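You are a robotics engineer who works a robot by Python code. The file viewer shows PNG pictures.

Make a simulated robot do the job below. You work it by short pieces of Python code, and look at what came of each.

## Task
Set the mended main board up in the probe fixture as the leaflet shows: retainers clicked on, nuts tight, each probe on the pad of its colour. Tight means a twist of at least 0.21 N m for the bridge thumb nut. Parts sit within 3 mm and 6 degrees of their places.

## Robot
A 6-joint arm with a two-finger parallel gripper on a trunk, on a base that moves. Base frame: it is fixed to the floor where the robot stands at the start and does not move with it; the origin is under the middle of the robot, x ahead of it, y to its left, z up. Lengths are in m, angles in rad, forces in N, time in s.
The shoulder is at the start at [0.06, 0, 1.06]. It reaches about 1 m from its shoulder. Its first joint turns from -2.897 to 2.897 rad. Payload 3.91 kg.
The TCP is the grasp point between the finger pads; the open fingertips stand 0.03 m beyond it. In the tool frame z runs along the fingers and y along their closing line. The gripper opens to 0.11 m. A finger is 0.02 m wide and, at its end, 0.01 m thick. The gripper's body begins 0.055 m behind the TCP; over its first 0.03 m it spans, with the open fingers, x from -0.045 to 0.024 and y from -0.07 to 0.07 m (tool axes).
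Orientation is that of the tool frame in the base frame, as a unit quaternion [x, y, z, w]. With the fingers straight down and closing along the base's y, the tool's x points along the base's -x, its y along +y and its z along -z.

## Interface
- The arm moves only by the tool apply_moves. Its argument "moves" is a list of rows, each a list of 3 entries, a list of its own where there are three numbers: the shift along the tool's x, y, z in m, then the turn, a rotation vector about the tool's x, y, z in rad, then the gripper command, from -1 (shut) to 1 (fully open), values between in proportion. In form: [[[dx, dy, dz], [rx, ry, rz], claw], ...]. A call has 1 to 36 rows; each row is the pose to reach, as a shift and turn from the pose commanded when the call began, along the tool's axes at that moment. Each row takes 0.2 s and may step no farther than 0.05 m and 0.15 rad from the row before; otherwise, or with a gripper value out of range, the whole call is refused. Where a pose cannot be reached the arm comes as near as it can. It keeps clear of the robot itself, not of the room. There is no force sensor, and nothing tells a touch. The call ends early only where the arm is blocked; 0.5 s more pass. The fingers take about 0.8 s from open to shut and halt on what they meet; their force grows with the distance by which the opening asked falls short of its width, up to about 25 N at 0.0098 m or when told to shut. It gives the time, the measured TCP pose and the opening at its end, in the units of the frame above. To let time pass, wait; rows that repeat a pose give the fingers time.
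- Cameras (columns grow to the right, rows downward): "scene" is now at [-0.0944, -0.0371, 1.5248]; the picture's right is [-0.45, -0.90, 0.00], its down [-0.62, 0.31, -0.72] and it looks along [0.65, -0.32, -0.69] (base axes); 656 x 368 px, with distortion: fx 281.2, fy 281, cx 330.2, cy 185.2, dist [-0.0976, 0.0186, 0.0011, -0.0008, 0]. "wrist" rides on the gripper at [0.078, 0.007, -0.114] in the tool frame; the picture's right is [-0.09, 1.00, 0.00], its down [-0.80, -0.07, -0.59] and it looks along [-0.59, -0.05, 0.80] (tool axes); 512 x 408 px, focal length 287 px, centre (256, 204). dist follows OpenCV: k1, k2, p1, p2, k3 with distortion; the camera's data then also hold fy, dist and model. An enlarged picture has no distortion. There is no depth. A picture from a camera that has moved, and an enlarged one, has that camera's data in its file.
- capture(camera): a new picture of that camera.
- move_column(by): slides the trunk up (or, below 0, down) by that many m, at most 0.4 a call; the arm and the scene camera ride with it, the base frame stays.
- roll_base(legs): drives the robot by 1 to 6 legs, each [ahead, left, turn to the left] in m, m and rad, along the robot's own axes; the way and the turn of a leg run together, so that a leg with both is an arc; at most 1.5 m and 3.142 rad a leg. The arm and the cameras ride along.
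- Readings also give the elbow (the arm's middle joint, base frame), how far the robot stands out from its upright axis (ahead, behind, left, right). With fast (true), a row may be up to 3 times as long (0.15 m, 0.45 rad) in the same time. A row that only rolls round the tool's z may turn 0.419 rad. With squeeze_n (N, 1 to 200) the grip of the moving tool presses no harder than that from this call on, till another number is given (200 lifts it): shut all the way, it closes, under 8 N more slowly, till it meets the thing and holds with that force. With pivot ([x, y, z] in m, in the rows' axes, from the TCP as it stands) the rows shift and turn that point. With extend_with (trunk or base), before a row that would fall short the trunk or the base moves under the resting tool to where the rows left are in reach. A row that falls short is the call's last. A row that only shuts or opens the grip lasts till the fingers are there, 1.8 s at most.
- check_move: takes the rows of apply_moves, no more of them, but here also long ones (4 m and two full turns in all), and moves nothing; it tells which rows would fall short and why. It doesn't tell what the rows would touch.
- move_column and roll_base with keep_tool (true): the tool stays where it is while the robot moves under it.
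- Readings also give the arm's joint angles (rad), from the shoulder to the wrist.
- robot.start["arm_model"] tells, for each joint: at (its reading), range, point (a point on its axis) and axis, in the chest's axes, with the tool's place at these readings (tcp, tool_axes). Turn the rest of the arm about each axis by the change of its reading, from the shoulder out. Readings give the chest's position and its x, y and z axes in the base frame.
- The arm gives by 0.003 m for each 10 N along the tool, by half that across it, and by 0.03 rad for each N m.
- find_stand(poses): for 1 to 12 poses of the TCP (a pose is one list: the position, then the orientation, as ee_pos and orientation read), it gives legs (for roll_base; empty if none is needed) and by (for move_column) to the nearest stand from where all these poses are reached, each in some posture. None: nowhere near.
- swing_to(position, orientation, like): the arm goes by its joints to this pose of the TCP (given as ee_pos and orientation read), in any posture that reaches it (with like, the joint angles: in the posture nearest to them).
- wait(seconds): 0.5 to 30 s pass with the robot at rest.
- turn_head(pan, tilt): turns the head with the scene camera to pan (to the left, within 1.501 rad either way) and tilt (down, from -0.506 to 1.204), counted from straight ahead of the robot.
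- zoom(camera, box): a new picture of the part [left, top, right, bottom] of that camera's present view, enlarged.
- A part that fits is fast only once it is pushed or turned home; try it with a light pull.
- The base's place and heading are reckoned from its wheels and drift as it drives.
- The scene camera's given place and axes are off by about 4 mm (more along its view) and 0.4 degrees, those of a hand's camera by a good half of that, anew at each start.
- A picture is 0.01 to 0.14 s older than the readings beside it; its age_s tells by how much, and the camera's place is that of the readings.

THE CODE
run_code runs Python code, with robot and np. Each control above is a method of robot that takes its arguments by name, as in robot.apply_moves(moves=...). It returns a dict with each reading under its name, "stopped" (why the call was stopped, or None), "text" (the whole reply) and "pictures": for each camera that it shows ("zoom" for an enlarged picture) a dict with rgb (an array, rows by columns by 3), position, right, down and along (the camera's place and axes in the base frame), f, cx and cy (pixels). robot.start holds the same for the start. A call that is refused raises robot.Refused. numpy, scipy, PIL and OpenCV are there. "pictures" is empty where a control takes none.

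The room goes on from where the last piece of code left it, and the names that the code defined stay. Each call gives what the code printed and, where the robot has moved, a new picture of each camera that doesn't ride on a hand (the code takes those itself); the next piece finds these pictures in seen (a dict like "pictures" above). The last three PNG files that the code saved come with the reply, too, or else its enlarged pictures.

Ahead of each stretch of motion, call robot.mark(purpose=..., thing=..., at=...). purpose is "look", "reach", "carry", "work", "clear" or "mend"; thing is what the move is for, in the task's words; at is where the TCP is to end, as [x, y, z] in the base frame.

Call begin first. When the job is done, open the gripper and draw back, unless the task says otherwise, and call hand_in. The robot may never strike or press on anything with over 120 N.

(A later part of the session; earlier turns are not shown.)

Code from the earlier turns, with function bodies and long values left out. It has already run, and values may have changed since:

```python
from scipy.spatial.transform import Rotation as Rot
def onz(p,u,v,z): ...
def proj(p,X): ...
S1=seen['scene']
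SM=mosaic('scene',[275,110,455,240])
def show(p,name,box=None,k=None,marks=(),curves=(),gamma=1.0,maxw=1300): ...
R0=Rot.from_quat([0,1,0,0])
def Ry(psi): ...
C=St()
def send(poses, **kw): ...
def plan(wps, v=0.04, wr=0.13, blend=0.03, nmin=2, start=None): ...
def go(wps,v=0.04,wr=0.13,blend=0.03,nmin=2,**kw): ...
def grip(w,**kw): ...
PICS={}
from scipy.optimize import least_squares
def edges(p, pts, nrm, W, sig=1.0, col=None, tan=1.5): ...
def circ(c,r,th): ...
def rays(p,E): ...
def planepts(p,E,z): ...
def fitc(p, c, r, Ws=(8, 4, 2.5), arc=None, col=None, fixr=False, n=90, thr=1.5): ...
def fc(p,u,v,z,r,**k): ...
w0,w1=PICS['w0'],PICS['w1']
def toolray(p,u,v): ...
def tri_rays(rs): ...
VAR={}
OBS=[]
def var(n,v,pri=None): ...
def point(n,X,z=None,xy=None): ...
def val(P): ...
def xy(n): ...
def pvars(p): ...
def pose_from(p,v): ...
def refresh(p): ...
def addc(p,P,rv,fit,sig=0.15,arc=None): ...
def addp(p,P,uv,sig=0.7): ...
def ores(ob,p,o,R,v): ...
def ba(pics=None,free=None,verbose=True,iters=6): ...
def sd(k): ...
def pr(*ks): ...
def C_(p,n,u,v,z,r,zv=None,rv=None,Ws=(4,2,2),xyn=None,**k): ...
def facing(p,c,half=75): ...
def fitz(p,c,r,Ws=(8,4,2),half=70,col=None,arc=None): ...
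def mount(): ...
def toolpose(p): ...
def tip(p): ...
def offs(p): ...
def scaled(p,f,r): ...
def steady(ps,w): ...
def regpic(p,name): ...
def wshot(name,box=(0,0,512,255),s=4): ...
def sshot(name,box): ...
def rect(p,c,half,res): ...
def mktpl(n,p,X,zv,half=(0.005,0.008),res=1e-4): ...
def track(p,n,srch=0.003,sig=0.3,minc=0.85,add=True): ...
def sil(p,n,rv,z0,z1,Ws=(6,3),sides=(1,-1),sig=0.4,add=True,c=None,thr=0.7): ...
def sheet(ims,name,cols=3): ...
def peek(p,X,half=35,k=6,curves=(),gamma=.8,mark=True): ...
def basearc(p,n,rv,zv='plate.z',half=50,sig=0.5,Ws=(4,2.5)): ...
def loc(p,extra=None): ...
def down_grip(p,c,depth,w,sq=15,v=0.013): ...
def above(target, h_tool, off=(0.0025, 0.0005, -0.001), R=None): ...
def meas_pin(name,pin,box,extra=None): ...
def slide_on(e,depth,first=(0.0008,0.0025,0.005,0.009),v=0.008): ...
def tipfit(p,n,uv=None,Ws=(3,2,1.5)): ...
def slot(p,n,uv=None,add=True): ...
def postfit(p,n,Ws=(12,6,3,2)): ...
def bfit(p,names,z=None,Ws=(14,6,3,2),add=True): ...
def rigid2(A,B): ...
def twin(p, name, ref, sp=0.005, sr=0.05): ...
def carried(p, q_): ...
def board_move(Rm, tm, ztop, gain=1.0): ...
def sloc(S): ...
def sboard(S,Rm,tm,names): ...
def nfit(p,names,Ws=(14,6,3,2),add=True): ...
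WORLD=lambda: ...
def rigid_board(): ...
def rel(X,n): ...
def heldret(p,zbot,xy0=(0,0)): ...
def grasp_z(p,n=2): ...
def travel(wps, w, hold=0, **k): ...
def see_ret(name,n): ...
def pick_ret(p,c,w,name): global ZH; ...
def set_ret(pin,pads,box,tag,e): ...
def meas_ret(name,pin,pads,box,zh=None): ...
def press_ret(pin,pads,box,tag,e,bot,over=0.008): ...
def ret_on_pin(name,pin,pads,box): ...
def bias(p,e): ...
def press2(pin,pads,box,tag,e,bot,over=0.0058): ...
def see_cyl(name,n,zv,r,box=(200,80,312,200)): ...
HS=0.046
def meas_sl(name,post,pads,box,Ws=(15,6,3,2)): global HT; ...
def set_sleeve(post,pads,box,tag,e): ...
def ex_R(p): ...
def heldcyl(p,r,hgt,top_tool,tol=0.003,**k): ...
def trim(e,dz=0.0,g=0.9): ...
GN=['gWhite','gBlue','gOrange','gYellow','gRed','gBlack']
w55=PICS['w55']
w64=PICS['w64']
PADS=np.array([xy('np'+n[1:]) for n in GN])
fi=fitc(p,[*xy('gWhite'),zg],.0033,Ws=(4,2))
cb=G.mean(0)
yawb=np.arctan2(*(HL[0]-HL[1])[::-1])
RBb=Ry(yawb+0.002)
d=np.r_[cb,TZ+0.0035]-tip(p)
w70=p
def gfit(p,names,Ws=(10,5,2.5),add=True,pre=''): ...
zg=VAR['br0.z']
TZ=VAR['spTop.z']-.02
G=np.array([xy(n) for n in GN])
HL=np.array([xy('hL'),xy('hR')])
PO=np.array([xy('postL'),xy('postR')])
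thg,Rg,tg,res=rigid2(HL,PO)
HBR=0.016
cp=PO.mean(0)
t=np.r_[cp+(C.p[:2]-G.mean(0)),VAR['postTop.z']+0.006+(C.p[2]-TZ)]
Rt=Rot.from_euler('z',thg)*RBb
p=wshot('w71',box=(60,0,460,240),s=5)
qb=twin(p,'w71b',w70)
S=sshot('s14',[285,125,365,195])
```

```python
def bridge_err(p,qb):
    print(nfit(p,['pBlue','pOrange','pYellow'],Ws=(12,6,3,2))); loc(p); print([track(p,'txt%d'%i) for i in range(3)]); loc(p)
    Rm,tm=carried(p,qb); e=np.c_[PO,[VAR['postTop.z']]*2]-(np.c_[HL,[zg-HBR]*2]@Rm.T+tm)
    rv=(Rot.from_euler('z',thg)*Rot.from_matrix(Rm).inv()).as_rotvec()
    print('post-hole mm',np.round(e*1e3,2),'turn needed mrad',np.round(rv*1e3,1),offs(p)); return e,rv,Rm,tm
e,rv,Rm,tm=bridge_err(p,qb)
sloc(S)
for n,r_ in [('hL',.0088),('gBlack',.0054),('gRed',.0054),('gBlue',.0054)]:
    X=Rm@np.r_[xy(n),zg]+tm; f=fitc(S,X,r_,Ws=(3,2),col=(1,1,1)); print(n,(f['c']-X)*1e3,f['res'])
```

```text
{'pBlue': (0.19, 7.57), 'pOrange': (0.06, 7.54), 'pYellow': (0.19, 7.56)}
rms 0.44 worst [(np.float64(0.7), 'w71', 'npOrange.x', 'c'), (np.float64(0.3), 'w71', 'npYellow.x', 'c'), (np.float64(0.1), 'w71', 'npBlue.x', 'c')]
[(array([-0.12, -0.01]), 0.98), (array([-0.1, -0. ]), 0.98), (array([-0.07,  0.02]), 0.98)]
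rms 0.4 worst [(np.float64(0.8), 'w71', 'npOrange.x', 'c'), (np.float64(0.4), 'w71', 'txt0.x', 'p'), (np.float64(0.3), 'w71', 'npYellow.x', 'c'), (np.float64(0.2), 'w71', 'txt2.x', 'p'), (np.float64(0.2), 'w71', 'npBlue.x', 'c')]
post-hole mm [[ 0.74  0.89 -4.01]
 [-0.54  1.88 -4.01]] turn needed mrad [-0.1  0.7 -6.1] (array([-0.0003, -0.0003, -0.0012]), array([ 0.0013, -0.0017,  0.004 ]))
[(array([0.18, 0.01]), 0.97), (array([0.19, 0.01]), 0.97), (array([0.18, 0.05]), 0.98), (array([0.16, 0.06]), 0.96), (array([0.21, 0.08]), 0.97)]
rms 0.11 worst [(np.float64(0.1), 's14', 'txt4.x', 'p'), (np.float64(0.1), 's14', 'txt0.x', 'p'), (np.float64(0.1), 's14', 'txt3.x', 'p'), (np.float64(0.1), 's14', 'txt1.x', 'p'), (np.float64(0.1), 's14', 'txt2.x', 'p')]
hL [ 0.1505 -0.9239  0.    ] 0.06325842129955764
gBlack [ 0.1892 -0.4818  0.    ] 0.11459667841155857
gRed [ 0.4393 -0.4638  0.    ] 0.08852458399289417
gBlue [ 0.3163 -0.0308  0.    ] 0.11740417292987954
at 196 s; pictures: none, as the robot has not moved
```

```python
k_=np.linalg.norm(PO[0]-PO[1])/np.linalg.norm(HL[0]-HL[1]); PADS=np.array([xy('np'+n[1:]) for n in GN])
print(k_, np.sqrt(((PADS-PADS.mean(0))**2).sum()/((G-G.mean(0))**2).sum()))
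cg=G.mean(0); u_=(HL[0]-HL[1])/np.linalg.norm(HL[0]-HL[1])
for n in GN: VAR[n+'.x'],VAR[n+'.y']=cg+(xy(n)-cg)*k_
VAR['hL.x'],VAR['hL.y']=cg+u_*0.09996; VAR['hR.x'],VAR['hR.y']=cg-u_*0.09996; VAR['bush.r']*=k_
G=np.array([xy(n) for n in GN]); HL=np.array([xy('hL'),xy('hR')]); thg,Rg,tg,res=rigid2(HL,PO); print('bush-pad',np.round((G@Rg.T+tg-PADS)*1e3,2))
loc(qb); Rm,tm=carried(p,qb); e=np.c_[PO,[VAR['postTop.z']]*2]-(np.c_[HL,[zg-HBR]*2]@Rm.T+tm); rv=(Rot.from_euler('z',thg)*Rot.from_matrix(Rm).inv()).as_rotvec(); print(e*1e3,rv*1e3)
for n,r_ in [('hL',.0088),('gBlack',.0054),('gRed',.0054),('gBlue',.0054)]:
    X=Rm@np.r_[xy(n),zg]+tm; f=fitc(S,X,r_,Ws=(3,2),col=(1,1,1)); print(n,(f['c']-X)*1e3)
em=e.mean(0); assert np.linalg.norm(em[:2])<0.003
send([(C.p+[em[0]*.9,em[1]*.9,em[2]+0.002],Rot.from_rotvec([0,0,rv[2]])*C.R,0)])
p=wshot('w72',box=(170,0,380,240),s=5); qb=twin(p,'w72b',PICS['w71b']); print(gfit(qb,GN,Ws=(6,3,2))); loc(qb)
e,rv,Rm,tm=bridge_err(p,qb); show(p,'a.png',k=.6)
```

```text
0.9947928357720375 0.9969089515877554
bush-pad [[ 0.74 -0.43]
 [ 0.65 -0.43]
 [ 0.72 -0.5 ]
 [ 0.6  -0.5 ]
 [ 0.66 -0.55]
 [ 0.57 -0.7 ]]
rms 0.37 worst [(np.float64(0.5), 'w71b', 'gWhite.x', 'c'), (np.float64(0.4), 'w71b', 'gRed.x', 'c'), (np.float64(0.4), 'w71b', 'gOrange.x', 'c'), (np.float64(0.4), 'w71b', 'gYellow.x', 'c'), (np.float64(0.1), 'w71b', 'gBlue.x', 'c')]
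[[ 0.6908  1.868  -4.6962]
 [-0.5306  1.863  -4.6912]] [-0.0574  0.6536 -6.1044]
hL [-0.669  -0.0891  0.    ]
gBlack [-0.533   0.1604  0.    ]
gRed [-0.3738  0.0778  0.    ]
gBlue [-0.3855  0.2281  0.    ]
t 196.1 rows 1 cmd [ 0.6048 -0.3061  0.9758] err mm [ 0.5  0.3 -1. ] mrad [-3.  3.  4.] w 0.0518 chest z 1.06 stopped None
{'gWhite': (0.08, 5.34), 'gBlue': (0.08, 5.36), 'gOrange': (0.13, 5.37), 'gYellow': (0.16, 5.37), 'gRed': (0.15, 5.38)}
rms 0.39 worst [(np.float64(0.5), 'w72b', 'gWhite.x', 'c'), (np.float64(0.5), 'w72b', 'gRed.x', 'c'), (np.float64(0.4), 'w72b', 'gYellow.x', 'c'), (np.float64(0.4), 'w72b', 'gOrange.x', 'c'), (np.float64(0.1), 'w72b', 'gBlue.x', 'c')]
{'pBlue': (0.18, 7.58), 'pOrange': (0.07, 7.55), 'pYellow': (0.2, 7.57)}
rms 0.48 worst [(np.float64(0.7), 'w72', 'npOrange.x', 'c'), (np.float64(0.4), 'w72', 'npYellow.x', 'c'), (np.float64(0.3), 'w72', 'npBlue.x', 'c')]
[(array([-0.17, -0.03]), 0.98), (array([-0.17, -0.01]), 0.98), (array([-0.16,  0.03]), 0.98)]
rms 0.43 worst [(np.float64(0.9), 'w72', 'npOrange.x', 'c'), (np.float64(0.4), 'w72', 'npYellow.x', 'c'), (np.float64(0.3), 'w72', 'npBlue.x', 'c'), (np.float64(0.2), 'w72', 'txt0.x', 'p'), (np.float64(0.2), 'w72', 'txt2.x', 'p')]
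post-hole mm [[-0.28  0.21 -1.16]
 [ 0.17  0.28 -1.08]] turn needed mrad [-0.3 -1.7  2.3] (array([-0.0002, -0.0003, -0.002 ]), array([0.0016, 0.0007, 0.0017]))
at 196 s; pictures: scene, a.png
```

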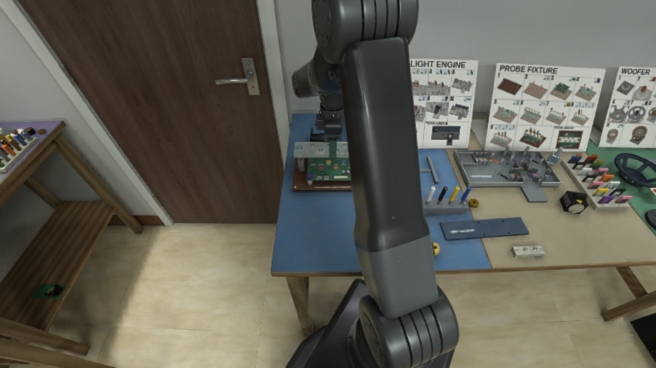

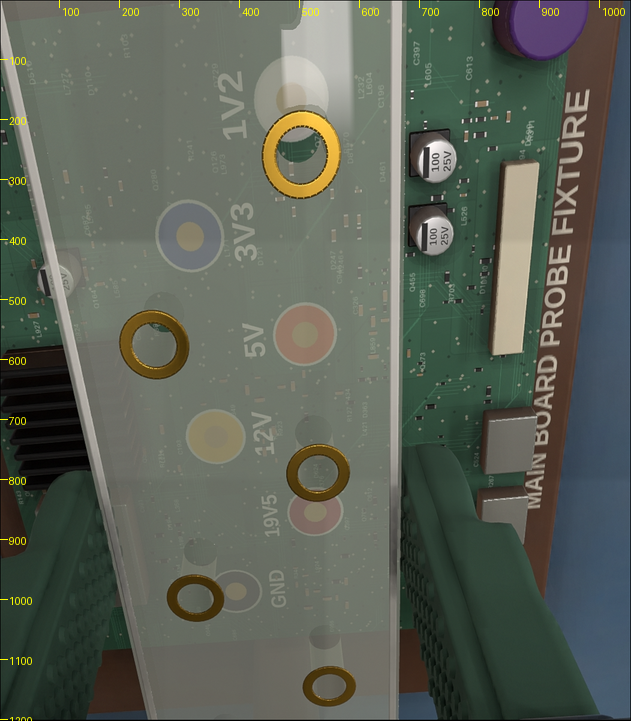

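```python
p0=C.p.copy()
send([(p0-[0,0,z],C.R,0) for z in (0.0008,0.0025,0.005,0.008,0.012)])
p=wshot('w73',box=(170,0,380,240),s=5); qb=twin(p,'w73b',PICS['w72b']); print(gfit(qb,GN,Ws=(12,6,3,2))); loc(qb)
e,rv,Rm,tm=bridge_err(p,qb)
if e[:,2].min()>0.007 and np.abs(rv).max()<0.02:
    D=VAR['postTop.z']-e[:,2].mean()-(VAR['plate.z']+HS)-0.0003
    go([(C.p-[0,0,D],C.R,0)],v=0.007)
    p=wshot('w74',box=(170,0,380,240),s=5); qb=twin(p,'w74b',PICS['w73b']); print(gfit(qb,GN,Ws=(12,6,3,2))); loc(qb)
    e,rv,Rm,tm=bridge_err(p,qb)
S=sshot('s15',[285,125,365,195]); show(S,'b.png',gamma=.8)
```

```text
t 197.5 rows 5 cmd [ 0.6048 -0.3061  0.9638] err mm [ 0.1  1.2 -0.5] mrad [-2.  4.  4.] w 0.0518 chest z 1.06 stopped None
{'gWhite': (0.09, 5.34), 'gBlue': (0.09, 5.36), 'gOrange': (0.12, 5.37), 'gYellow': (0.15, 5.38), 'gRed': (0.17, 5.38)}
rms 0.41 worst [(np.float64(0.5), 'w73b', 'gWhite.x', 'c'), (np.float64(0.5), 'w73b', 'gRed.x', 'c'), (np.float64(0.4), 'w73b', 'gOrange.x', 'c'), (np.float64(0.4), 'w73b', 'gYellow.x', 'c'), (np.float64(0.1), 'w73b', 'gBlue.x', 'c')]
{'pBlue': (0.19, 7.56), 'pOrange': (0.08, 7.53), 'pYellow': (0.19, 7.55)}
rms 0.46 worst [(np.float64(0.7), 'w73', 'npOrange.x', 'c'), (np.float64(0.3), 'w73', 'npYellow.x', 'c'), (np.float64(0.2), 'w73', 'npBlue.x', 'c')]
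[None, (array([-0.14,  0.01]), 0.97), (array([-0.12,  0.04]), 0.98)]
rms 0.45 worst [(np.float64(0.9), 'w73', 'npOrange.x', 'c'), (np.float64(0.4), 'w73', 'txt1.x', 'p'), (np.float64(0.3), 'w73', 'npYellow.x', 'c'), (np.float64(0.2), 'w73', 'npBlue.x', 'c'), (np.float64(0.1), 'w73', 'txt2.x', 'p')]
post-hole mm [[-0.35 -0.82  9.49]
 [ 0.18 -0.74  9.53]] turn needed mrad [-0.1 -2.   2.7] (array([-0.0002,  0.0007, -0.0007]), array([0.0003, 0.001 , 0.0013]))
t 198.8 rows 5 cmd [ 0.6048 -0.3061  0.9436] err mm [0.1 0.1 0.8] mrad [-3.  3.  2.] w 0.0518 chest z 1.06 stopped None
{'gWhite': (0.08, 5.34), 'gBlue': (0.1, 5.36), 'gOrange': (0.13, 5.37), 'gYellow': (0.16, 5.38), 'gRed': (0.16, 5.38)}
rms 0.43 worst [(np.float64(0.5), 'w74b', 'gRed.x', 'c'), (np.float64(0.5), 'w74b', 'gWhite.x', 'c'), (np.float64(0.5), 'w74b', 'gYellow.x', 'c'), (np.float64(0.4), 'w74b', 'gOrange.x', 'c'), (np.float64(0.1), 'w74b', 'gBlue.x', 'c')]
{'pBlue': (0.23, 7.6), 'pOrange': (0.08, 7.58), 'pYellow': (0.22, 7.6)}
rms 0.48 worst [(np.float64(0.7), 'w74', 'npOrange.x', 'c'), (np.float64(0.4), 'w74', 'npYellow.x', 'c'), (np.float64(0.3), 'w74', 'npBlue.x', 'c')]
[None, None, None]
rms 0.48 worst [(np.float64(0.7), 'w74', 'npOrange.x', 'c'), (np.float64(0.4), 'w74', 'npYellow.x', 'c'), (np.float64(0.3), 'w74', 'npBlue.x', 'c')]
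post-hole mm [[-0.69 -0.59 29.61]
 [-0.13 -0.51 29.57]] turn needed mrad [ 0.3 -3.3  2.8] (array([ 0.0002,  0.0005, -0.0006]), array([-0.0009,  0.0024,  0.0011]))
at 199 s; pictures: scene, b.png
```

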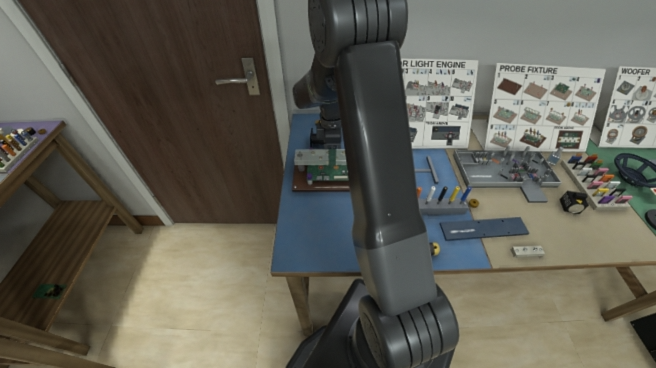

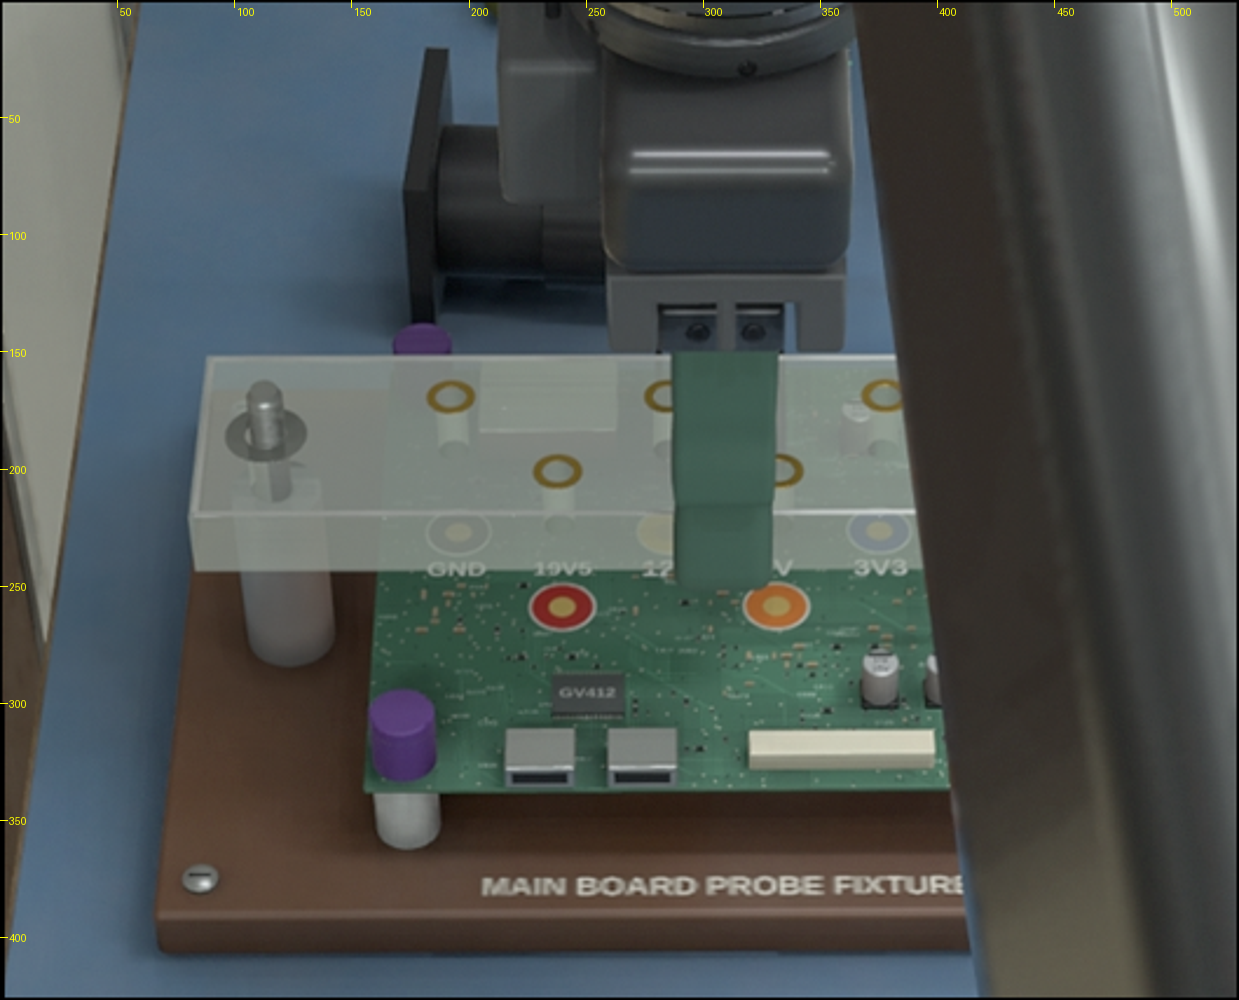

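```python
print('door foot',onz(S1,230,217,0),onz(S1,160,219,0),'table back',onz(SM,200,33,TZ),onz(SM,440,33,TZ))
pr('nutTop.z','nuthole.r')
w19=PICS['w19']; f=fitc(w19,[*xy('nut2'),VAR['nutTop.z']],.015,Ws=(8,4,3)); print('nut r',f['r'],f['res']); 
rr=np.linalg.norm(planepts(w19,f['E'],VAR['nutTop.z'])[:,:2]-f['c'][:2],axis=1); print(np.percentile(rr,[5,50,95]))
peek(w19,f['c'],130,3.5,[f['E']]).save('a.png')
n1=xy('nut1'); sh=np.array(C.last['chest position'])[:2]+0.0593*np.array([np.cos(-.508),np.sin(-.508)]); bear=np.arctan2(*(n1-sh)[::-1]); print(sh,np.linalg.norm(n1-sh),bear)
def check(poses):
    rows=[[[float(x) for x in C.R.inv().apply(p_-C.p)],[float(x) for x in (C.R.inv()*R_).as_rotvec()],0.0] for p_,R_ in poses]
    return robot.check_move(moves=rows)['text']
for tilt in (0.0,0.035,0.06):
    RN=Rot.from_euler('z',bear)*Rot.from_euler('y',-tilt)*R0
    g=np.r_[n1,TZ+0.0035]-RN.apply([0,0,.03]); print(tilt,RN.apply([0,0,1]),check([(C.p+[0,0,.06],C.R),(np.array([0.78,-0.265,0.965]),RN),(g+[0,0,.04],RN),(g,RN)]))
```

```text
door foot [ 0.9415  0.3667 -0.    ] [0.8992 0.8455 0.    ] table back [ 0.9324 -0.1971  0.8497] [ 0.9388 -0.3591  0.8497]
nutTop.z=863.88(0.00)  nuthole.r=4.29(0.00)
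nut r 0.013974178959228334 0.7720067390419564
[0.0137 0.014  0.0142]
[ 0.0886 -0.4362] 0.7912082398660415 0.24297251410512433
0.0 [ 0.  0. -1.] would fall short: row 3, 4 (row 3: joint 3 at its end (1 is at the shoulder); short by 0.008 m and 0.0 rad; no clear posture reaches the last pose from here; it does with the base 0.1 m ahead and 0.0 to the left; it does with the tool turned by [0.454, -0.262, 0.0] rad about the base axes; with extend_with the robot looks for a place from which the rows are in reach)
0.035 [ 0.034   0.0084 -0.9994] every row is in reach
0.06 [ 0.0582  0.0144 -0.9982] every row is in reach
at 199 s; pictures: scene, a.png
```

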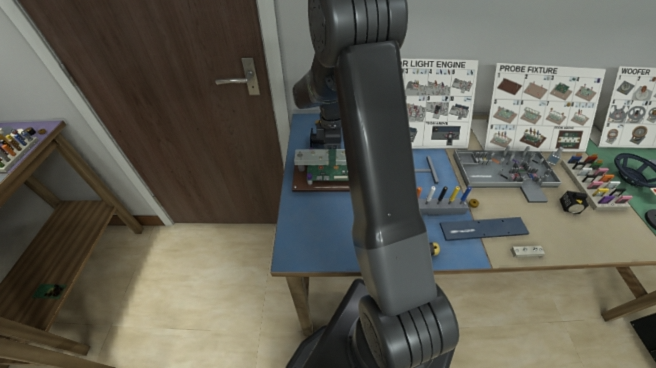

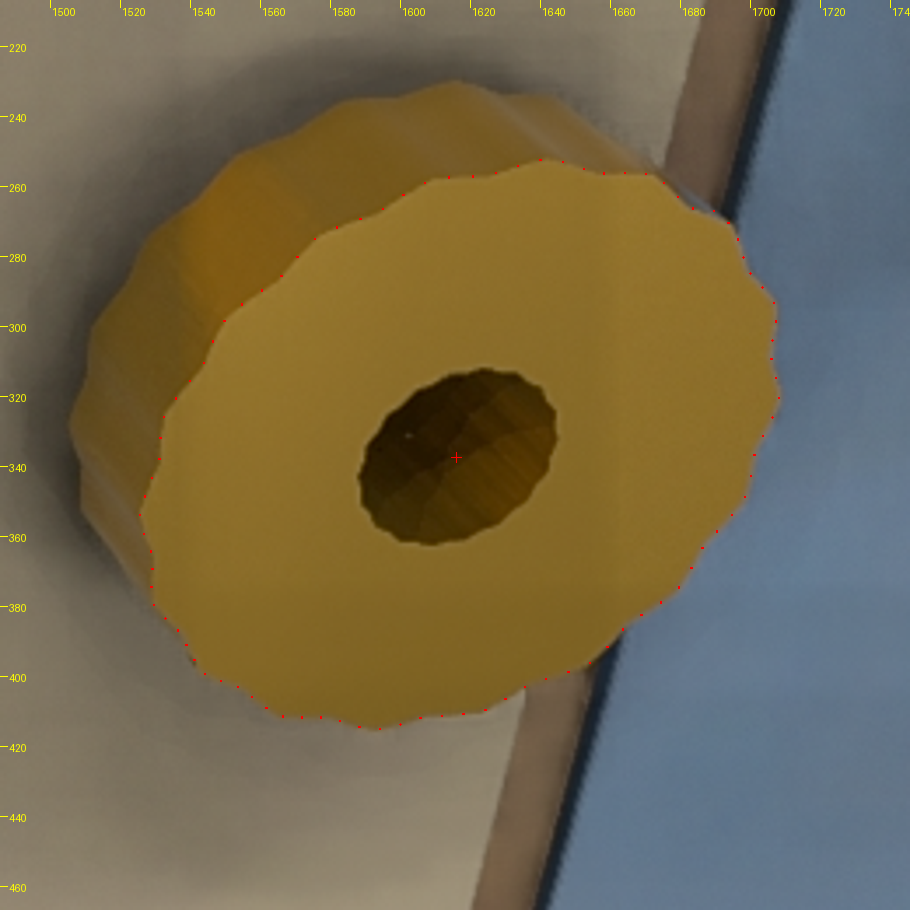

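```python
robot.mark(purpose='clear',thing='bridge',at=[float(cp[0]),float(cp[1]),0.99])
grip(0.068)
pw=wshot('w75',box=(170,0,380,240),s=5); nfit(pw,['pBlue','pOrange','pYellow']); loc(pw)
RN=Rot.from_euler('z',bear)*Rot.from_euler('y',-0.045)*R0
g=np.r_[n1,TZ+0.0035]-RN.apply([0,0,.03])
robot.mark(purpose='reach',thing='thumb nut',at=[float(x) for x in g])
travel([(C.p+[0,0,0.05],C.R),([0.775,-0.265,0.975],RN),(g+[-0.004,-0.001,0.05],RN),(g+[-0.001,0,0.032],RN)],0.05,hold=3,v=0.03,wr=0.14,blend=0.025)
print(C.last['joint angles'])
def see_nut(name,X,box=(200,80,312,200),Ws=(25,10,4,3)):
    p=wshot(name,box=box,s=6)
    fi=fitc(p,X,.0043,Ws=Ws,col=(1,1,0)); f=fitc(p,fi['c'],.014,Ws=(8,5,4),n=180); c=scaled(p,f,.01398)
    print('nut',c,round(f['res'],2),round(fi['res'],2),'bore',round(fi['r']/f['r']*13.98,2),'from tip',(c-tip(p))*1e3,offs(p)); show(p,'b.png',k=1.3,curves=[f['E'],fi['E']],gamma=.8); return p,c
p,c=see_nut('w76',[*n1,VAR['nutTop.z']])
```

```text
t 199.5 rows 1 cmd [ 0.6048 -0.3061  0.9436] err mm [0.7 1.3 0.3] mrad [-3.  3.  4.] w 0.068 chest z 1.06 stopped None
rms 0.52 worst [(np.float64(0.7), 'w75', 'npOrange.x', 'c'), (np.float64(0.4), 'w75', 'npYellow.x', 'c'), (np.float64(0.3), 'w75', 'npBlue.x', 'c')]
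t 203.4 rows 17 cmd [ 0.8543 -0.2462  0.9152] err mm [0.8 2.4 0.1] mrad [-6.  4.  4.] w 0.0499 chest z 1.0602 stopped None
[-0.836, 1.429, 0.0, 0.134, -0.005, 1.534, 0.084]
nut [ 0.8576 -0.2446  0.8643] 1.44 0.39 bore 4.36 from tip [ -0.309   -1.0483 -21.4263] (array([0.0023, 0.0024, 0.0005]), array([-0.0036,  0.0047,  0.0024]))
at 203 s; pictures: scene, b.png
```

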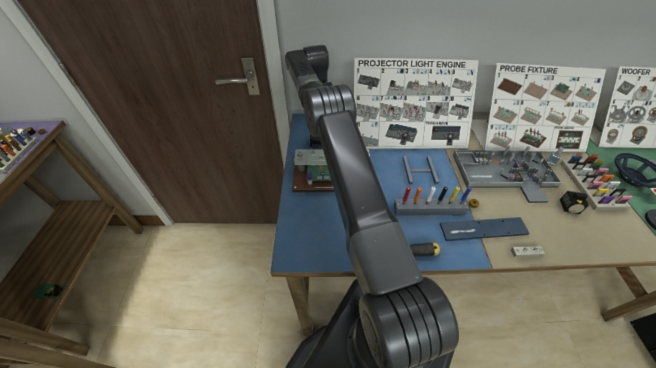

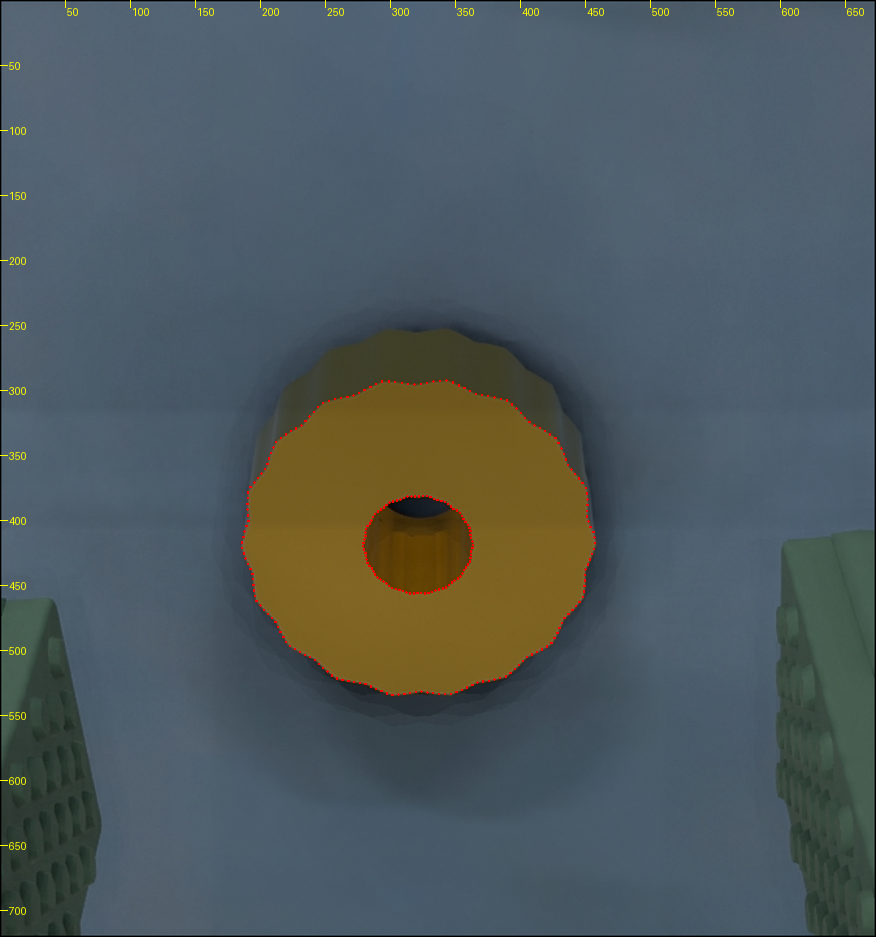

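```python
w76=p
def nutfit(p,c,arcs=None,Ws=(8,4,3),fixr=False):
    c=np.array(c,float); o,R=toolpose(p); a0=np.degrees(np.arctan2(*R.apply([1,0,0])[1::-1]))
    arc=None if arcs is None else [(a+a0,b+a0) for a,b in arcs]
    f=fitc(p,c,.014,Ws=(Ws[0],7),arc=arc,n=240,col=(-1,-.5,.3),thr=.6,fixr=fixr); Q=planepts(p,f['E'],c[2])[:,:2]
    def model(x,Q):
        d=Q-x[:2]; t=np.arctan2(d[:,1],d[:,0]); ph=18*(t-x[3]); return np.linalg.norm(d,axis=1)-x[2]*(1+NP[0]*np.cos(ph)+NP[1]*np.cos(2*ph))
    best=min((least_squares(lambda x:model(x,Q)*1e4,[*f['c'][:2],f['r'],ph],loss='cauchy',f_scale=.6,x_scale=[1e-3]*3+[.05]) for ph in np.linspace(0,2*np.pi/18,4,endpoint=False)),key=lambda s:s.cost)
    x=best.x; cc=np.r_[x[:2],c[2]]
    return dict(c=cc,r=x[2],phi=np.degrees(x[3])%20,res=float(np.median(np.abs(best.fun)))*.1,E=f['E'],Q=Q)
NP=[0.014,0.003]
f=nutfit(p,[*c[:2],VAR['nutTop.z']]); d_=f['Q']-f['c'][:2]; ph=18*(np.arctan2(d_[:,1],d_[:,0])-np.radians(f['phi'])); A_=np.c_[np.ones(len(ph)),np.cos(ph),np.cos(2*ph)]; s_=np.linalg.lstsq(A_,np.linalg.norm(d_,axis=1),rcond=None)[0]; NP=[s_[1]/s_[0],s_[2]/s_[0]]; print(s_,NP)
f=nutfit(p,[*c[:2],VAR['nutTop.z']]); print(f['r'],f['res'],f['phi'])
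fb=fitz(p,[*f['c'][:2],TZ],f['r'],Ws=(8,6)); print('height',f['c'][2]-fb['c'][2])
d=c+[0,0,-0.0105]-tip(p)
print(check([(C.p+d,C.R)]))
send(steady(plan([(C.p+d,C.R,0.05)],v=0.013),0.05)); grip(0.0,squeeze_n=25)
p=wshot('w77',box=(200,110,312,215),s=6); w77=p
o,R=toolpose(p); f=nutfit(p,np.r_[tip(p)[:2],VAR['nutTop.z']],arcs=[(-55,55),(125,235)],Ws=(20,)); print(f['c'],f['r'],f['res'],f['phi'],R.inv().apply(f['c']-o)*1e3,grasp_z(p)-o[2])
show(p,'a.png',curves=[f['E']],k=1.4,gamma=.8)
```

```text
[ 0.014   0.0002 -0.    ] [np.float64(0.015813240701997147), np.float64(-7.315824913735516e-05)]
0.0140078490562892 0.01440890428652808 19.74342116694975
height 0.011896154061062036
every row is in reach
t 204.6 rows 4 cmd [ 0.854  -0.2473  0.8833] err mm [ 0.3  2.8 -0.5] mrad [-6.  4.  4.] w 0.0499 chest z 1.0602 stopped None
t 205.7 rows 1 cmd [ 0.854  -0.2473  0.8833] err mm [ 0.2  2.3 -0.6] mrad [-5. -2.  4.] w 0.0268 chest z 1.0602 stopped None
[ 0.8566 -0.2446  0.8639] 0.014107576916288415 0.02392057778240805 19.619750678436 [-1.5638 -0.1948 19.2793] -0.00021216125543743747
at 206 s; pictures: scene, a.png
```

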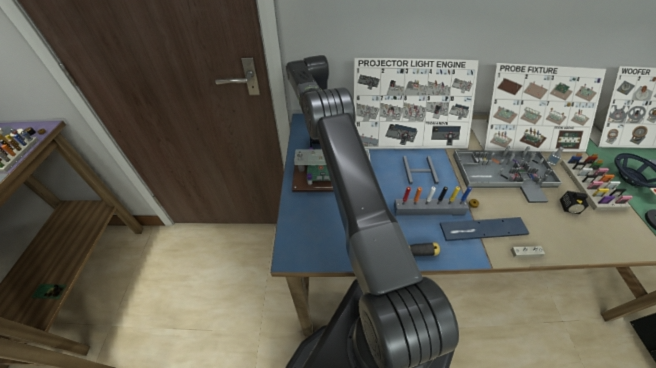

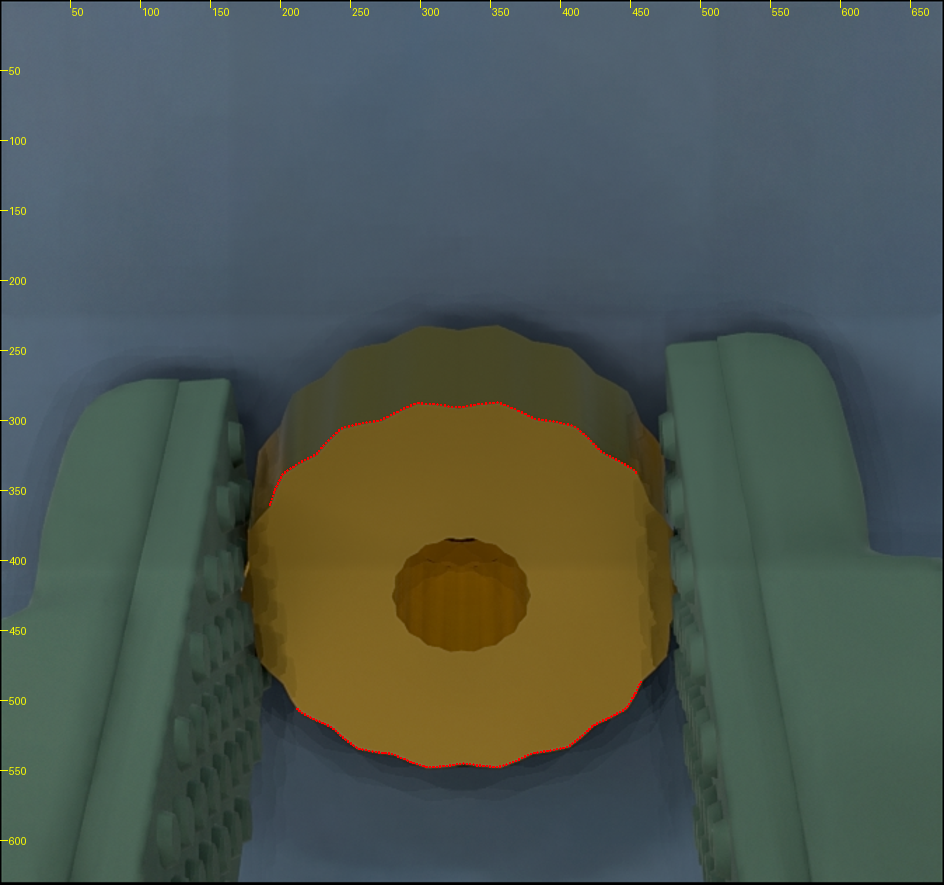

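```python
o,R=toolpose(w77); Rg_=Rot.concatenate([R,Rot.from_quat(C.last['orientation']),C.R]).mean()
top_t=R.inv().apply(scaled(w77,f,.0140)-o); NB=top_t+Rg_.inv().apply([0,0,-.014]); print(top_t,NB)
PF=xy('postL'); bearL=np.arctan2(*(PF-sh)[::-1]); psi0=bearL+2.85
def Rnut(psi): return Rot.from_euler('z',psi-bear)*Rg_
def tcp_for(X,R): return np.array(X)-R.apply(NB)
robot.mark(purpose='carry',thing='thumb nut onto left post',at=[float(PF[0]),float(PF[1]),0.972])
X=np.r_[PF,VAR['postTop.z']+0.005]
wps=[(C.p+[-0.002,0,0.04],C.R,0),(C.p+[-0.03,-0.004,0.075],C.R,0),([0.74,-0.235,0.985],Rnut(bear+0.5),0),([0.67,-0.22,0.99],Rnut(bear+1.8),0),(tcp_for(X+[0,0,0.012],Rnut(psi0)),Rnut(psi0),0),(tcp_for(X,Rnut(psi0)),Rnut(psi0),0)]
ps=plan(wps,v=0.035,wr=0.145,blend=0.015); print(len(ps),check([(a_,b_) for a_,b_,_ in wps]))
send(ps); print(C.last['joint angles'])
p=wshot('w78',box=(0,0,400,240),s=5); show(p,'a.png',marks=[proj(p,[*xy('np'+n[1:]),VAR['board.z']]) for n in GN]+[proj(p,[*xy(n),VAR['screw.z']]) for n in ('scBL','scFL')])
```

```text
[-0.0009 -0.0001  0.0183] [-0.0003 -0.0001  0.0323]
25 every row is in reach
t 211.1 rows 25 cmd [ 0.6019 -0.2071  0.9771] err mm [ 0.4  0.5 -1.7] mrad [-1.  5. -3.] w 0.0268 chest z 1.0601 stopped None
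[-1.035, 0.803, 0.0, 1.255, 0.023, 1.129, -2.752]
at 211 s; pictures: scene, a.png
```

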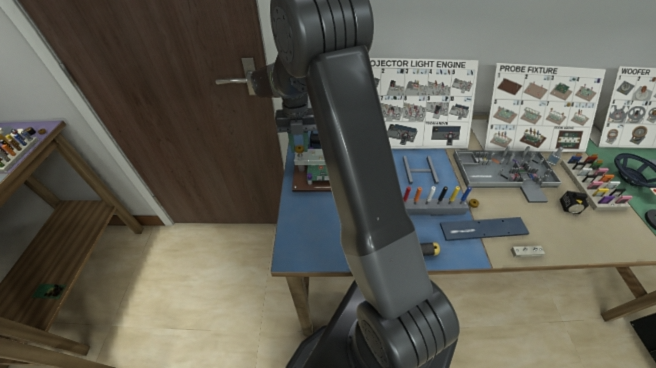

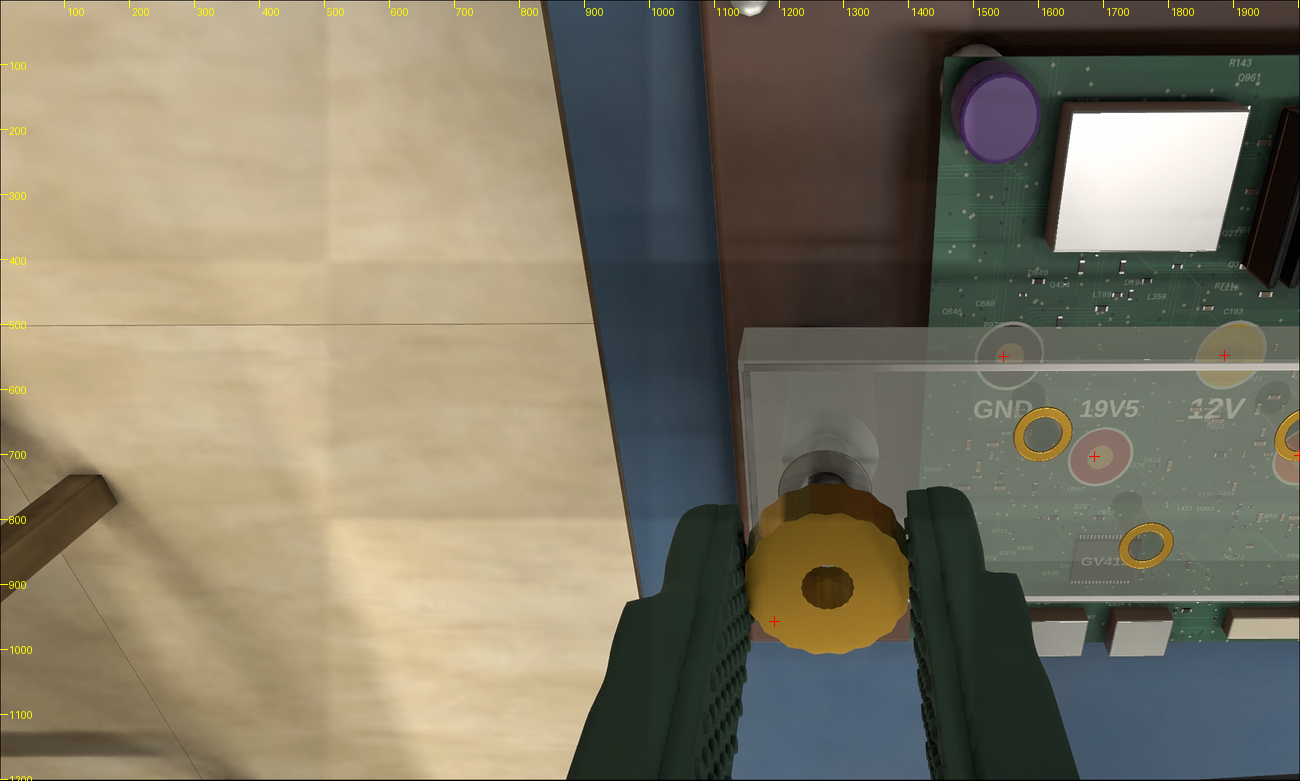

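```python
for n in GN: point('n'+n,np.r_[Rg@xy(n)+tg+[0.0003,0.0005],VAR['plate.z']+HS+HBR],'br1.z')
def retfit(p,pin,Ws=(14,6,3)):
    X=np.r_[xy(pin),VAR['board.z']+.0146]; u,v=proj(p,X); H,W=p['rgb'].shape[:2]
    if not(70<u<W-70 and 70<v<H-70): return None
    a=np.degrees(np.arctan2(*(X[:2]-p['position'][:2])[::-1]))
    f=fitc(p,X,.00688,Ws=Ws,arc=[(a-80,a+80)],fixr=True,col=(-.3,1,-.3)); return f
def nut_err(p,post,Ws=(14,)):
    o,R=toolpose(p); f=nutfit(p,o+R.apply(top_t),arcs=[(-55,55),(125,235)],Ws=Ws); top=scaled(p,f,.0140); tt=R.inv().apply(top-o)
    bot=o+R.apply(tt+NB-top_t); e=np.r_[xy(post),VAR['postTop.z']]-bot
    print('nut top tool',np.round(tt*1e3,2),'res',round(f['res'],3),'phi',round(f['phi'],2),'post-bottom',np.round(e*1e3,2),'axis lean',np.round((bot-top)[:2]/.014*1e3,0),offs(p))
    assert f['res']<0.06 and np.abs(tt-top_t).max()<0.003
    return e,f
print(nfit(p,['pRed','pBlack','pYellow'],Ws=(20,8,3,2))); loc(p)
f=retfit(p,'pinBL'); print('retainer check',(f['c'][:2]-xy('pinBL'))*1e3,f['res'])
addp(p,(var('pinBL.x',0),var('pinBL.y',0),var('retUp.z',VAR['board.z']+.0146)),f['uv'],1.0); loc(p)
e,f=nut_err(p,'postL')
for n in ('gBlack','gRed'): ff=fitc(p,[*xy('n'+n),VAR['br1.z']],.00536,Ws=(10,5,2.5),col=(-.5,-.2,1)); print(n,(ff['c'][:2]-xy('n'+n))*1e3,ff['r'])
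peek(p,[*PF,VAR['postTop.z']],170,2.6,[f['E']],mark=False).save('a.png')
```

```text
{'pRed': (0.06, 7.56), 'pBlack': (0.21, 7.59), 'pYellow': (0.21, 7.6)}
rms 0.46 worst [(np.float64(0.7), 'w78', 'npRed.x', 'c'), (np.float64(0.2), 'w78', 'npBlack.x', 'c'), (np.float64(0.2), 'w78', 'npYellow.x', 'c')]
retainer check [-0.0448 -0.0272] 0.19435541619912194
rms 0.43 worst [(np.float64(0.7), 'w78', 'npRed.x', 'c'), (np.float64(0.3), 'w78', 'pinBL.x', 'p'), (np.float64(0.3), 'w78', 'npBlack.x', 'c'), (np.float64(0.2), 'w78', 'npYellow.x', 'c')]
nut top tool [-0.62 -0.1  17.79] res 0.024 phi 12.87 post-bottom [-0.27 -0.01 -3.37] axis lean [-6. -3.] (array([-0.0001,  0.    , -0.0021]), array([-0.003 ,  0.0064, -0.003 ]))
gBlack [0.1878 0.2   ] 0.005377171226202832
gRed [0.085  0.2026] 0.005400286834484974
at 211 s; pictures: a.png
```

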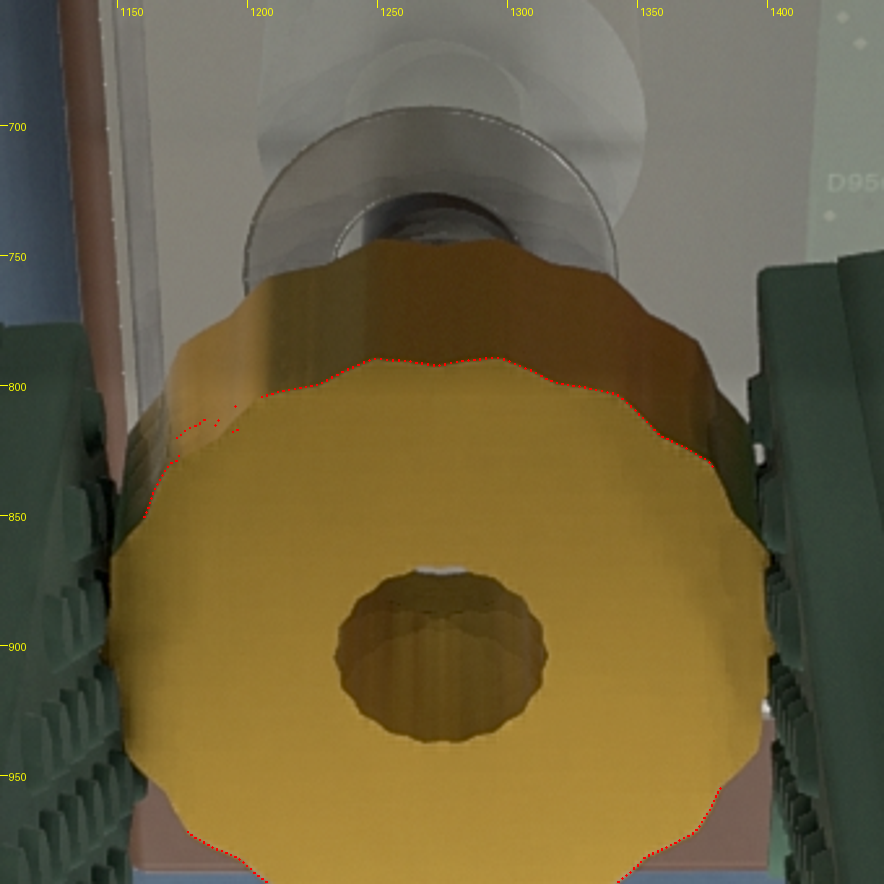

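```python
robot.mark(purpose='work',thing='screw thumb nut onto left post',at=[float(PF[0]),float(PF[1]),0.958])
p0=C.p+[e[0]*.8,e[1]*.8,0]
send([(p0-[0,0,z],C.R,0) for z in (0.0015,0.0035,0.0055,0.0075)])
def look_nut(name,post,box=(200,0,400,225),pads=('pRed','pBlack','pYellow')):
    p=wshot(name,box=box,s=5); nfit(p,pads,Ws=(20,8,3,2))
    if any(o['pic']==name for o in OBS): loc(p)
    e,f=nut_err(p,post); peek(p,[*xy(post),VAR['postTop.z']],170,2.6,[f['E']],mark=False).save('a.png'); return p,e,f
p,e,f=look_nut('w79','postL')
```

```text
t 212.1 rows 4 cmd [ 0.6017 -0.2071  0.9696] err mm [0.5 2.6 0.3] mrad [-3.  5. -5.] w 0.0268 chest z 1.0601 stopped None
rms 0.48 worst [(np.float64(0.8), 'w79', 'npRed.x', 'c'), (np.float64(0.2), 'w79', 'npBlack.x', 'c'), (np.float64(0.1), 'w79', 'npYellow.x', 'c')]
nut top tool [-0.62 -0.11 17.8 ] res 0.025 phi 12.72 post-bottom [-0.04 -0.32  2.87] axis lean [-6. -3.] (array([-0.0001,  0.0003, -0.0008]), array([-0.0033,  0.0059, -0.0049]))
at 212 s; pictures: scene, a.png
```

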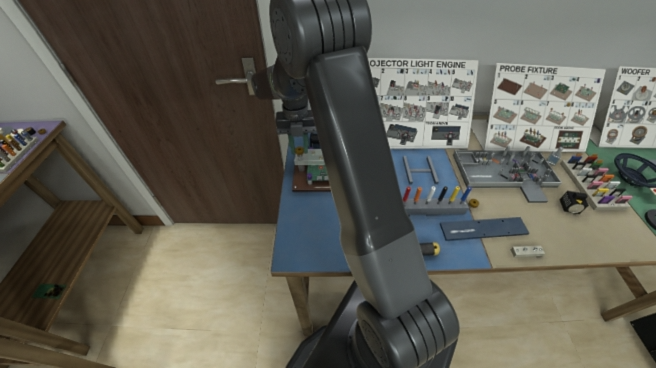

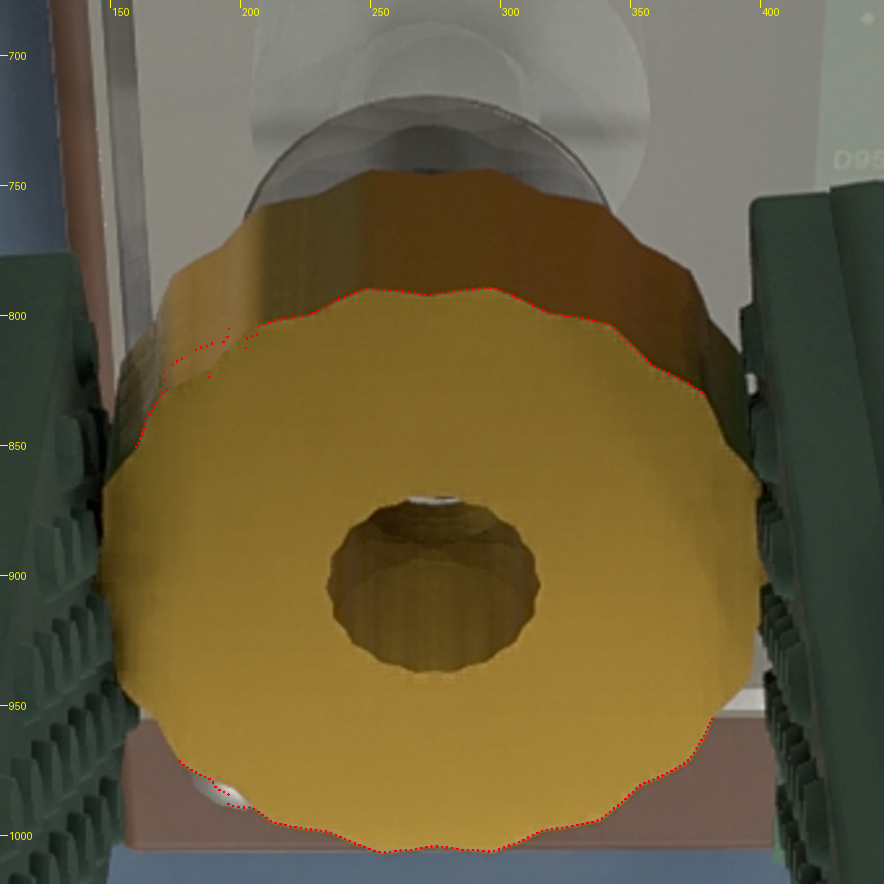

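```python
p0=C.p.copy()
send([(p0-[0,0,z],C.R,0) for z in (0.0015,0.003)])
p,e,f=look_nut('w80','postL')
```

```text
t 212.8 rows 2 cmd [ 0.6017 -0.2071  0.9666] err mm [ 0.9  0.8 -1.3] mrad [-3.  5. -5.] w 0.0268 chest z 1.0601 stopped None
rms 0.51 worst [(np.float64(0.8), 'w80', 'npRed.x', 'c'), (np.float64(0.2), 'w80', 'npBlack.x', 'c'), (np.float64(0.2), 'w80', 'npYellow.x', 'c')]
nut top tool [-1.   -0.13 18.47] res 0.018 phi 12.36 post-bottom [ 0.31 -0.21  7.12] axis lean [-6. -3.] (array([-0.    ,  0.0002, -0.0014]), array([-0.0034,  0.0063, -0.0047]))
at 213 s; pictures: scene, a.png
```

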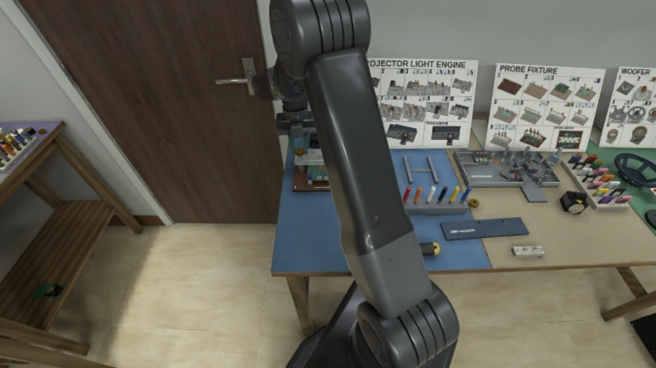

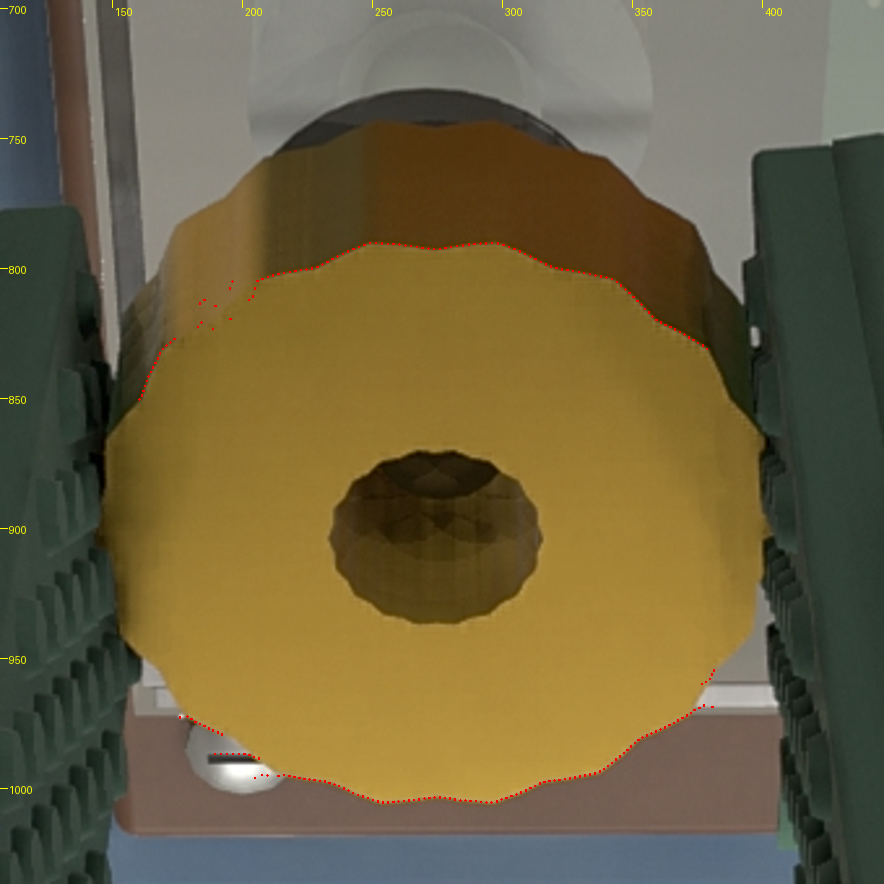

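```python
p0=C.p.copy()
send([(p0-[0,0,z],C.R,0) for z in (0.002,0.004,0.0058)])
p,e,f=look_nut('w81','postL'); print('tips above bridge',(tip(p)[2]-VAR['br1.z'])*1e3)
```

```text
t 213.6 rows 3 cmd [ 0.6017 -0.2071  0.9608] err mm [-0.4  1.   2.3] mrad [-3.  3. -5.] w 0.0268 chest z 1.0595 stopped None
rms 0.48 worst [(np.float64(0.8), 'w81', 'npRed.x', 'c'), (np.float64(0.2), 'w81', 'npBlack.x', 'c'), (np.float64(0.1), 'w81', 'npYellow.x', 'c')]
nut top tool [-1.01 -0.16 18.96] res 0.017 phi 12.08 post-bottom [0.07 0.   9.25] axis lean [-5. -2.] (array([ 0.0003, -0.    ,  0.0027]), array([-0.0018,  0.0048, -0.0056]))
tips above bridge 7.664874565668445
at 214 s; pictures: scene, a.png
```

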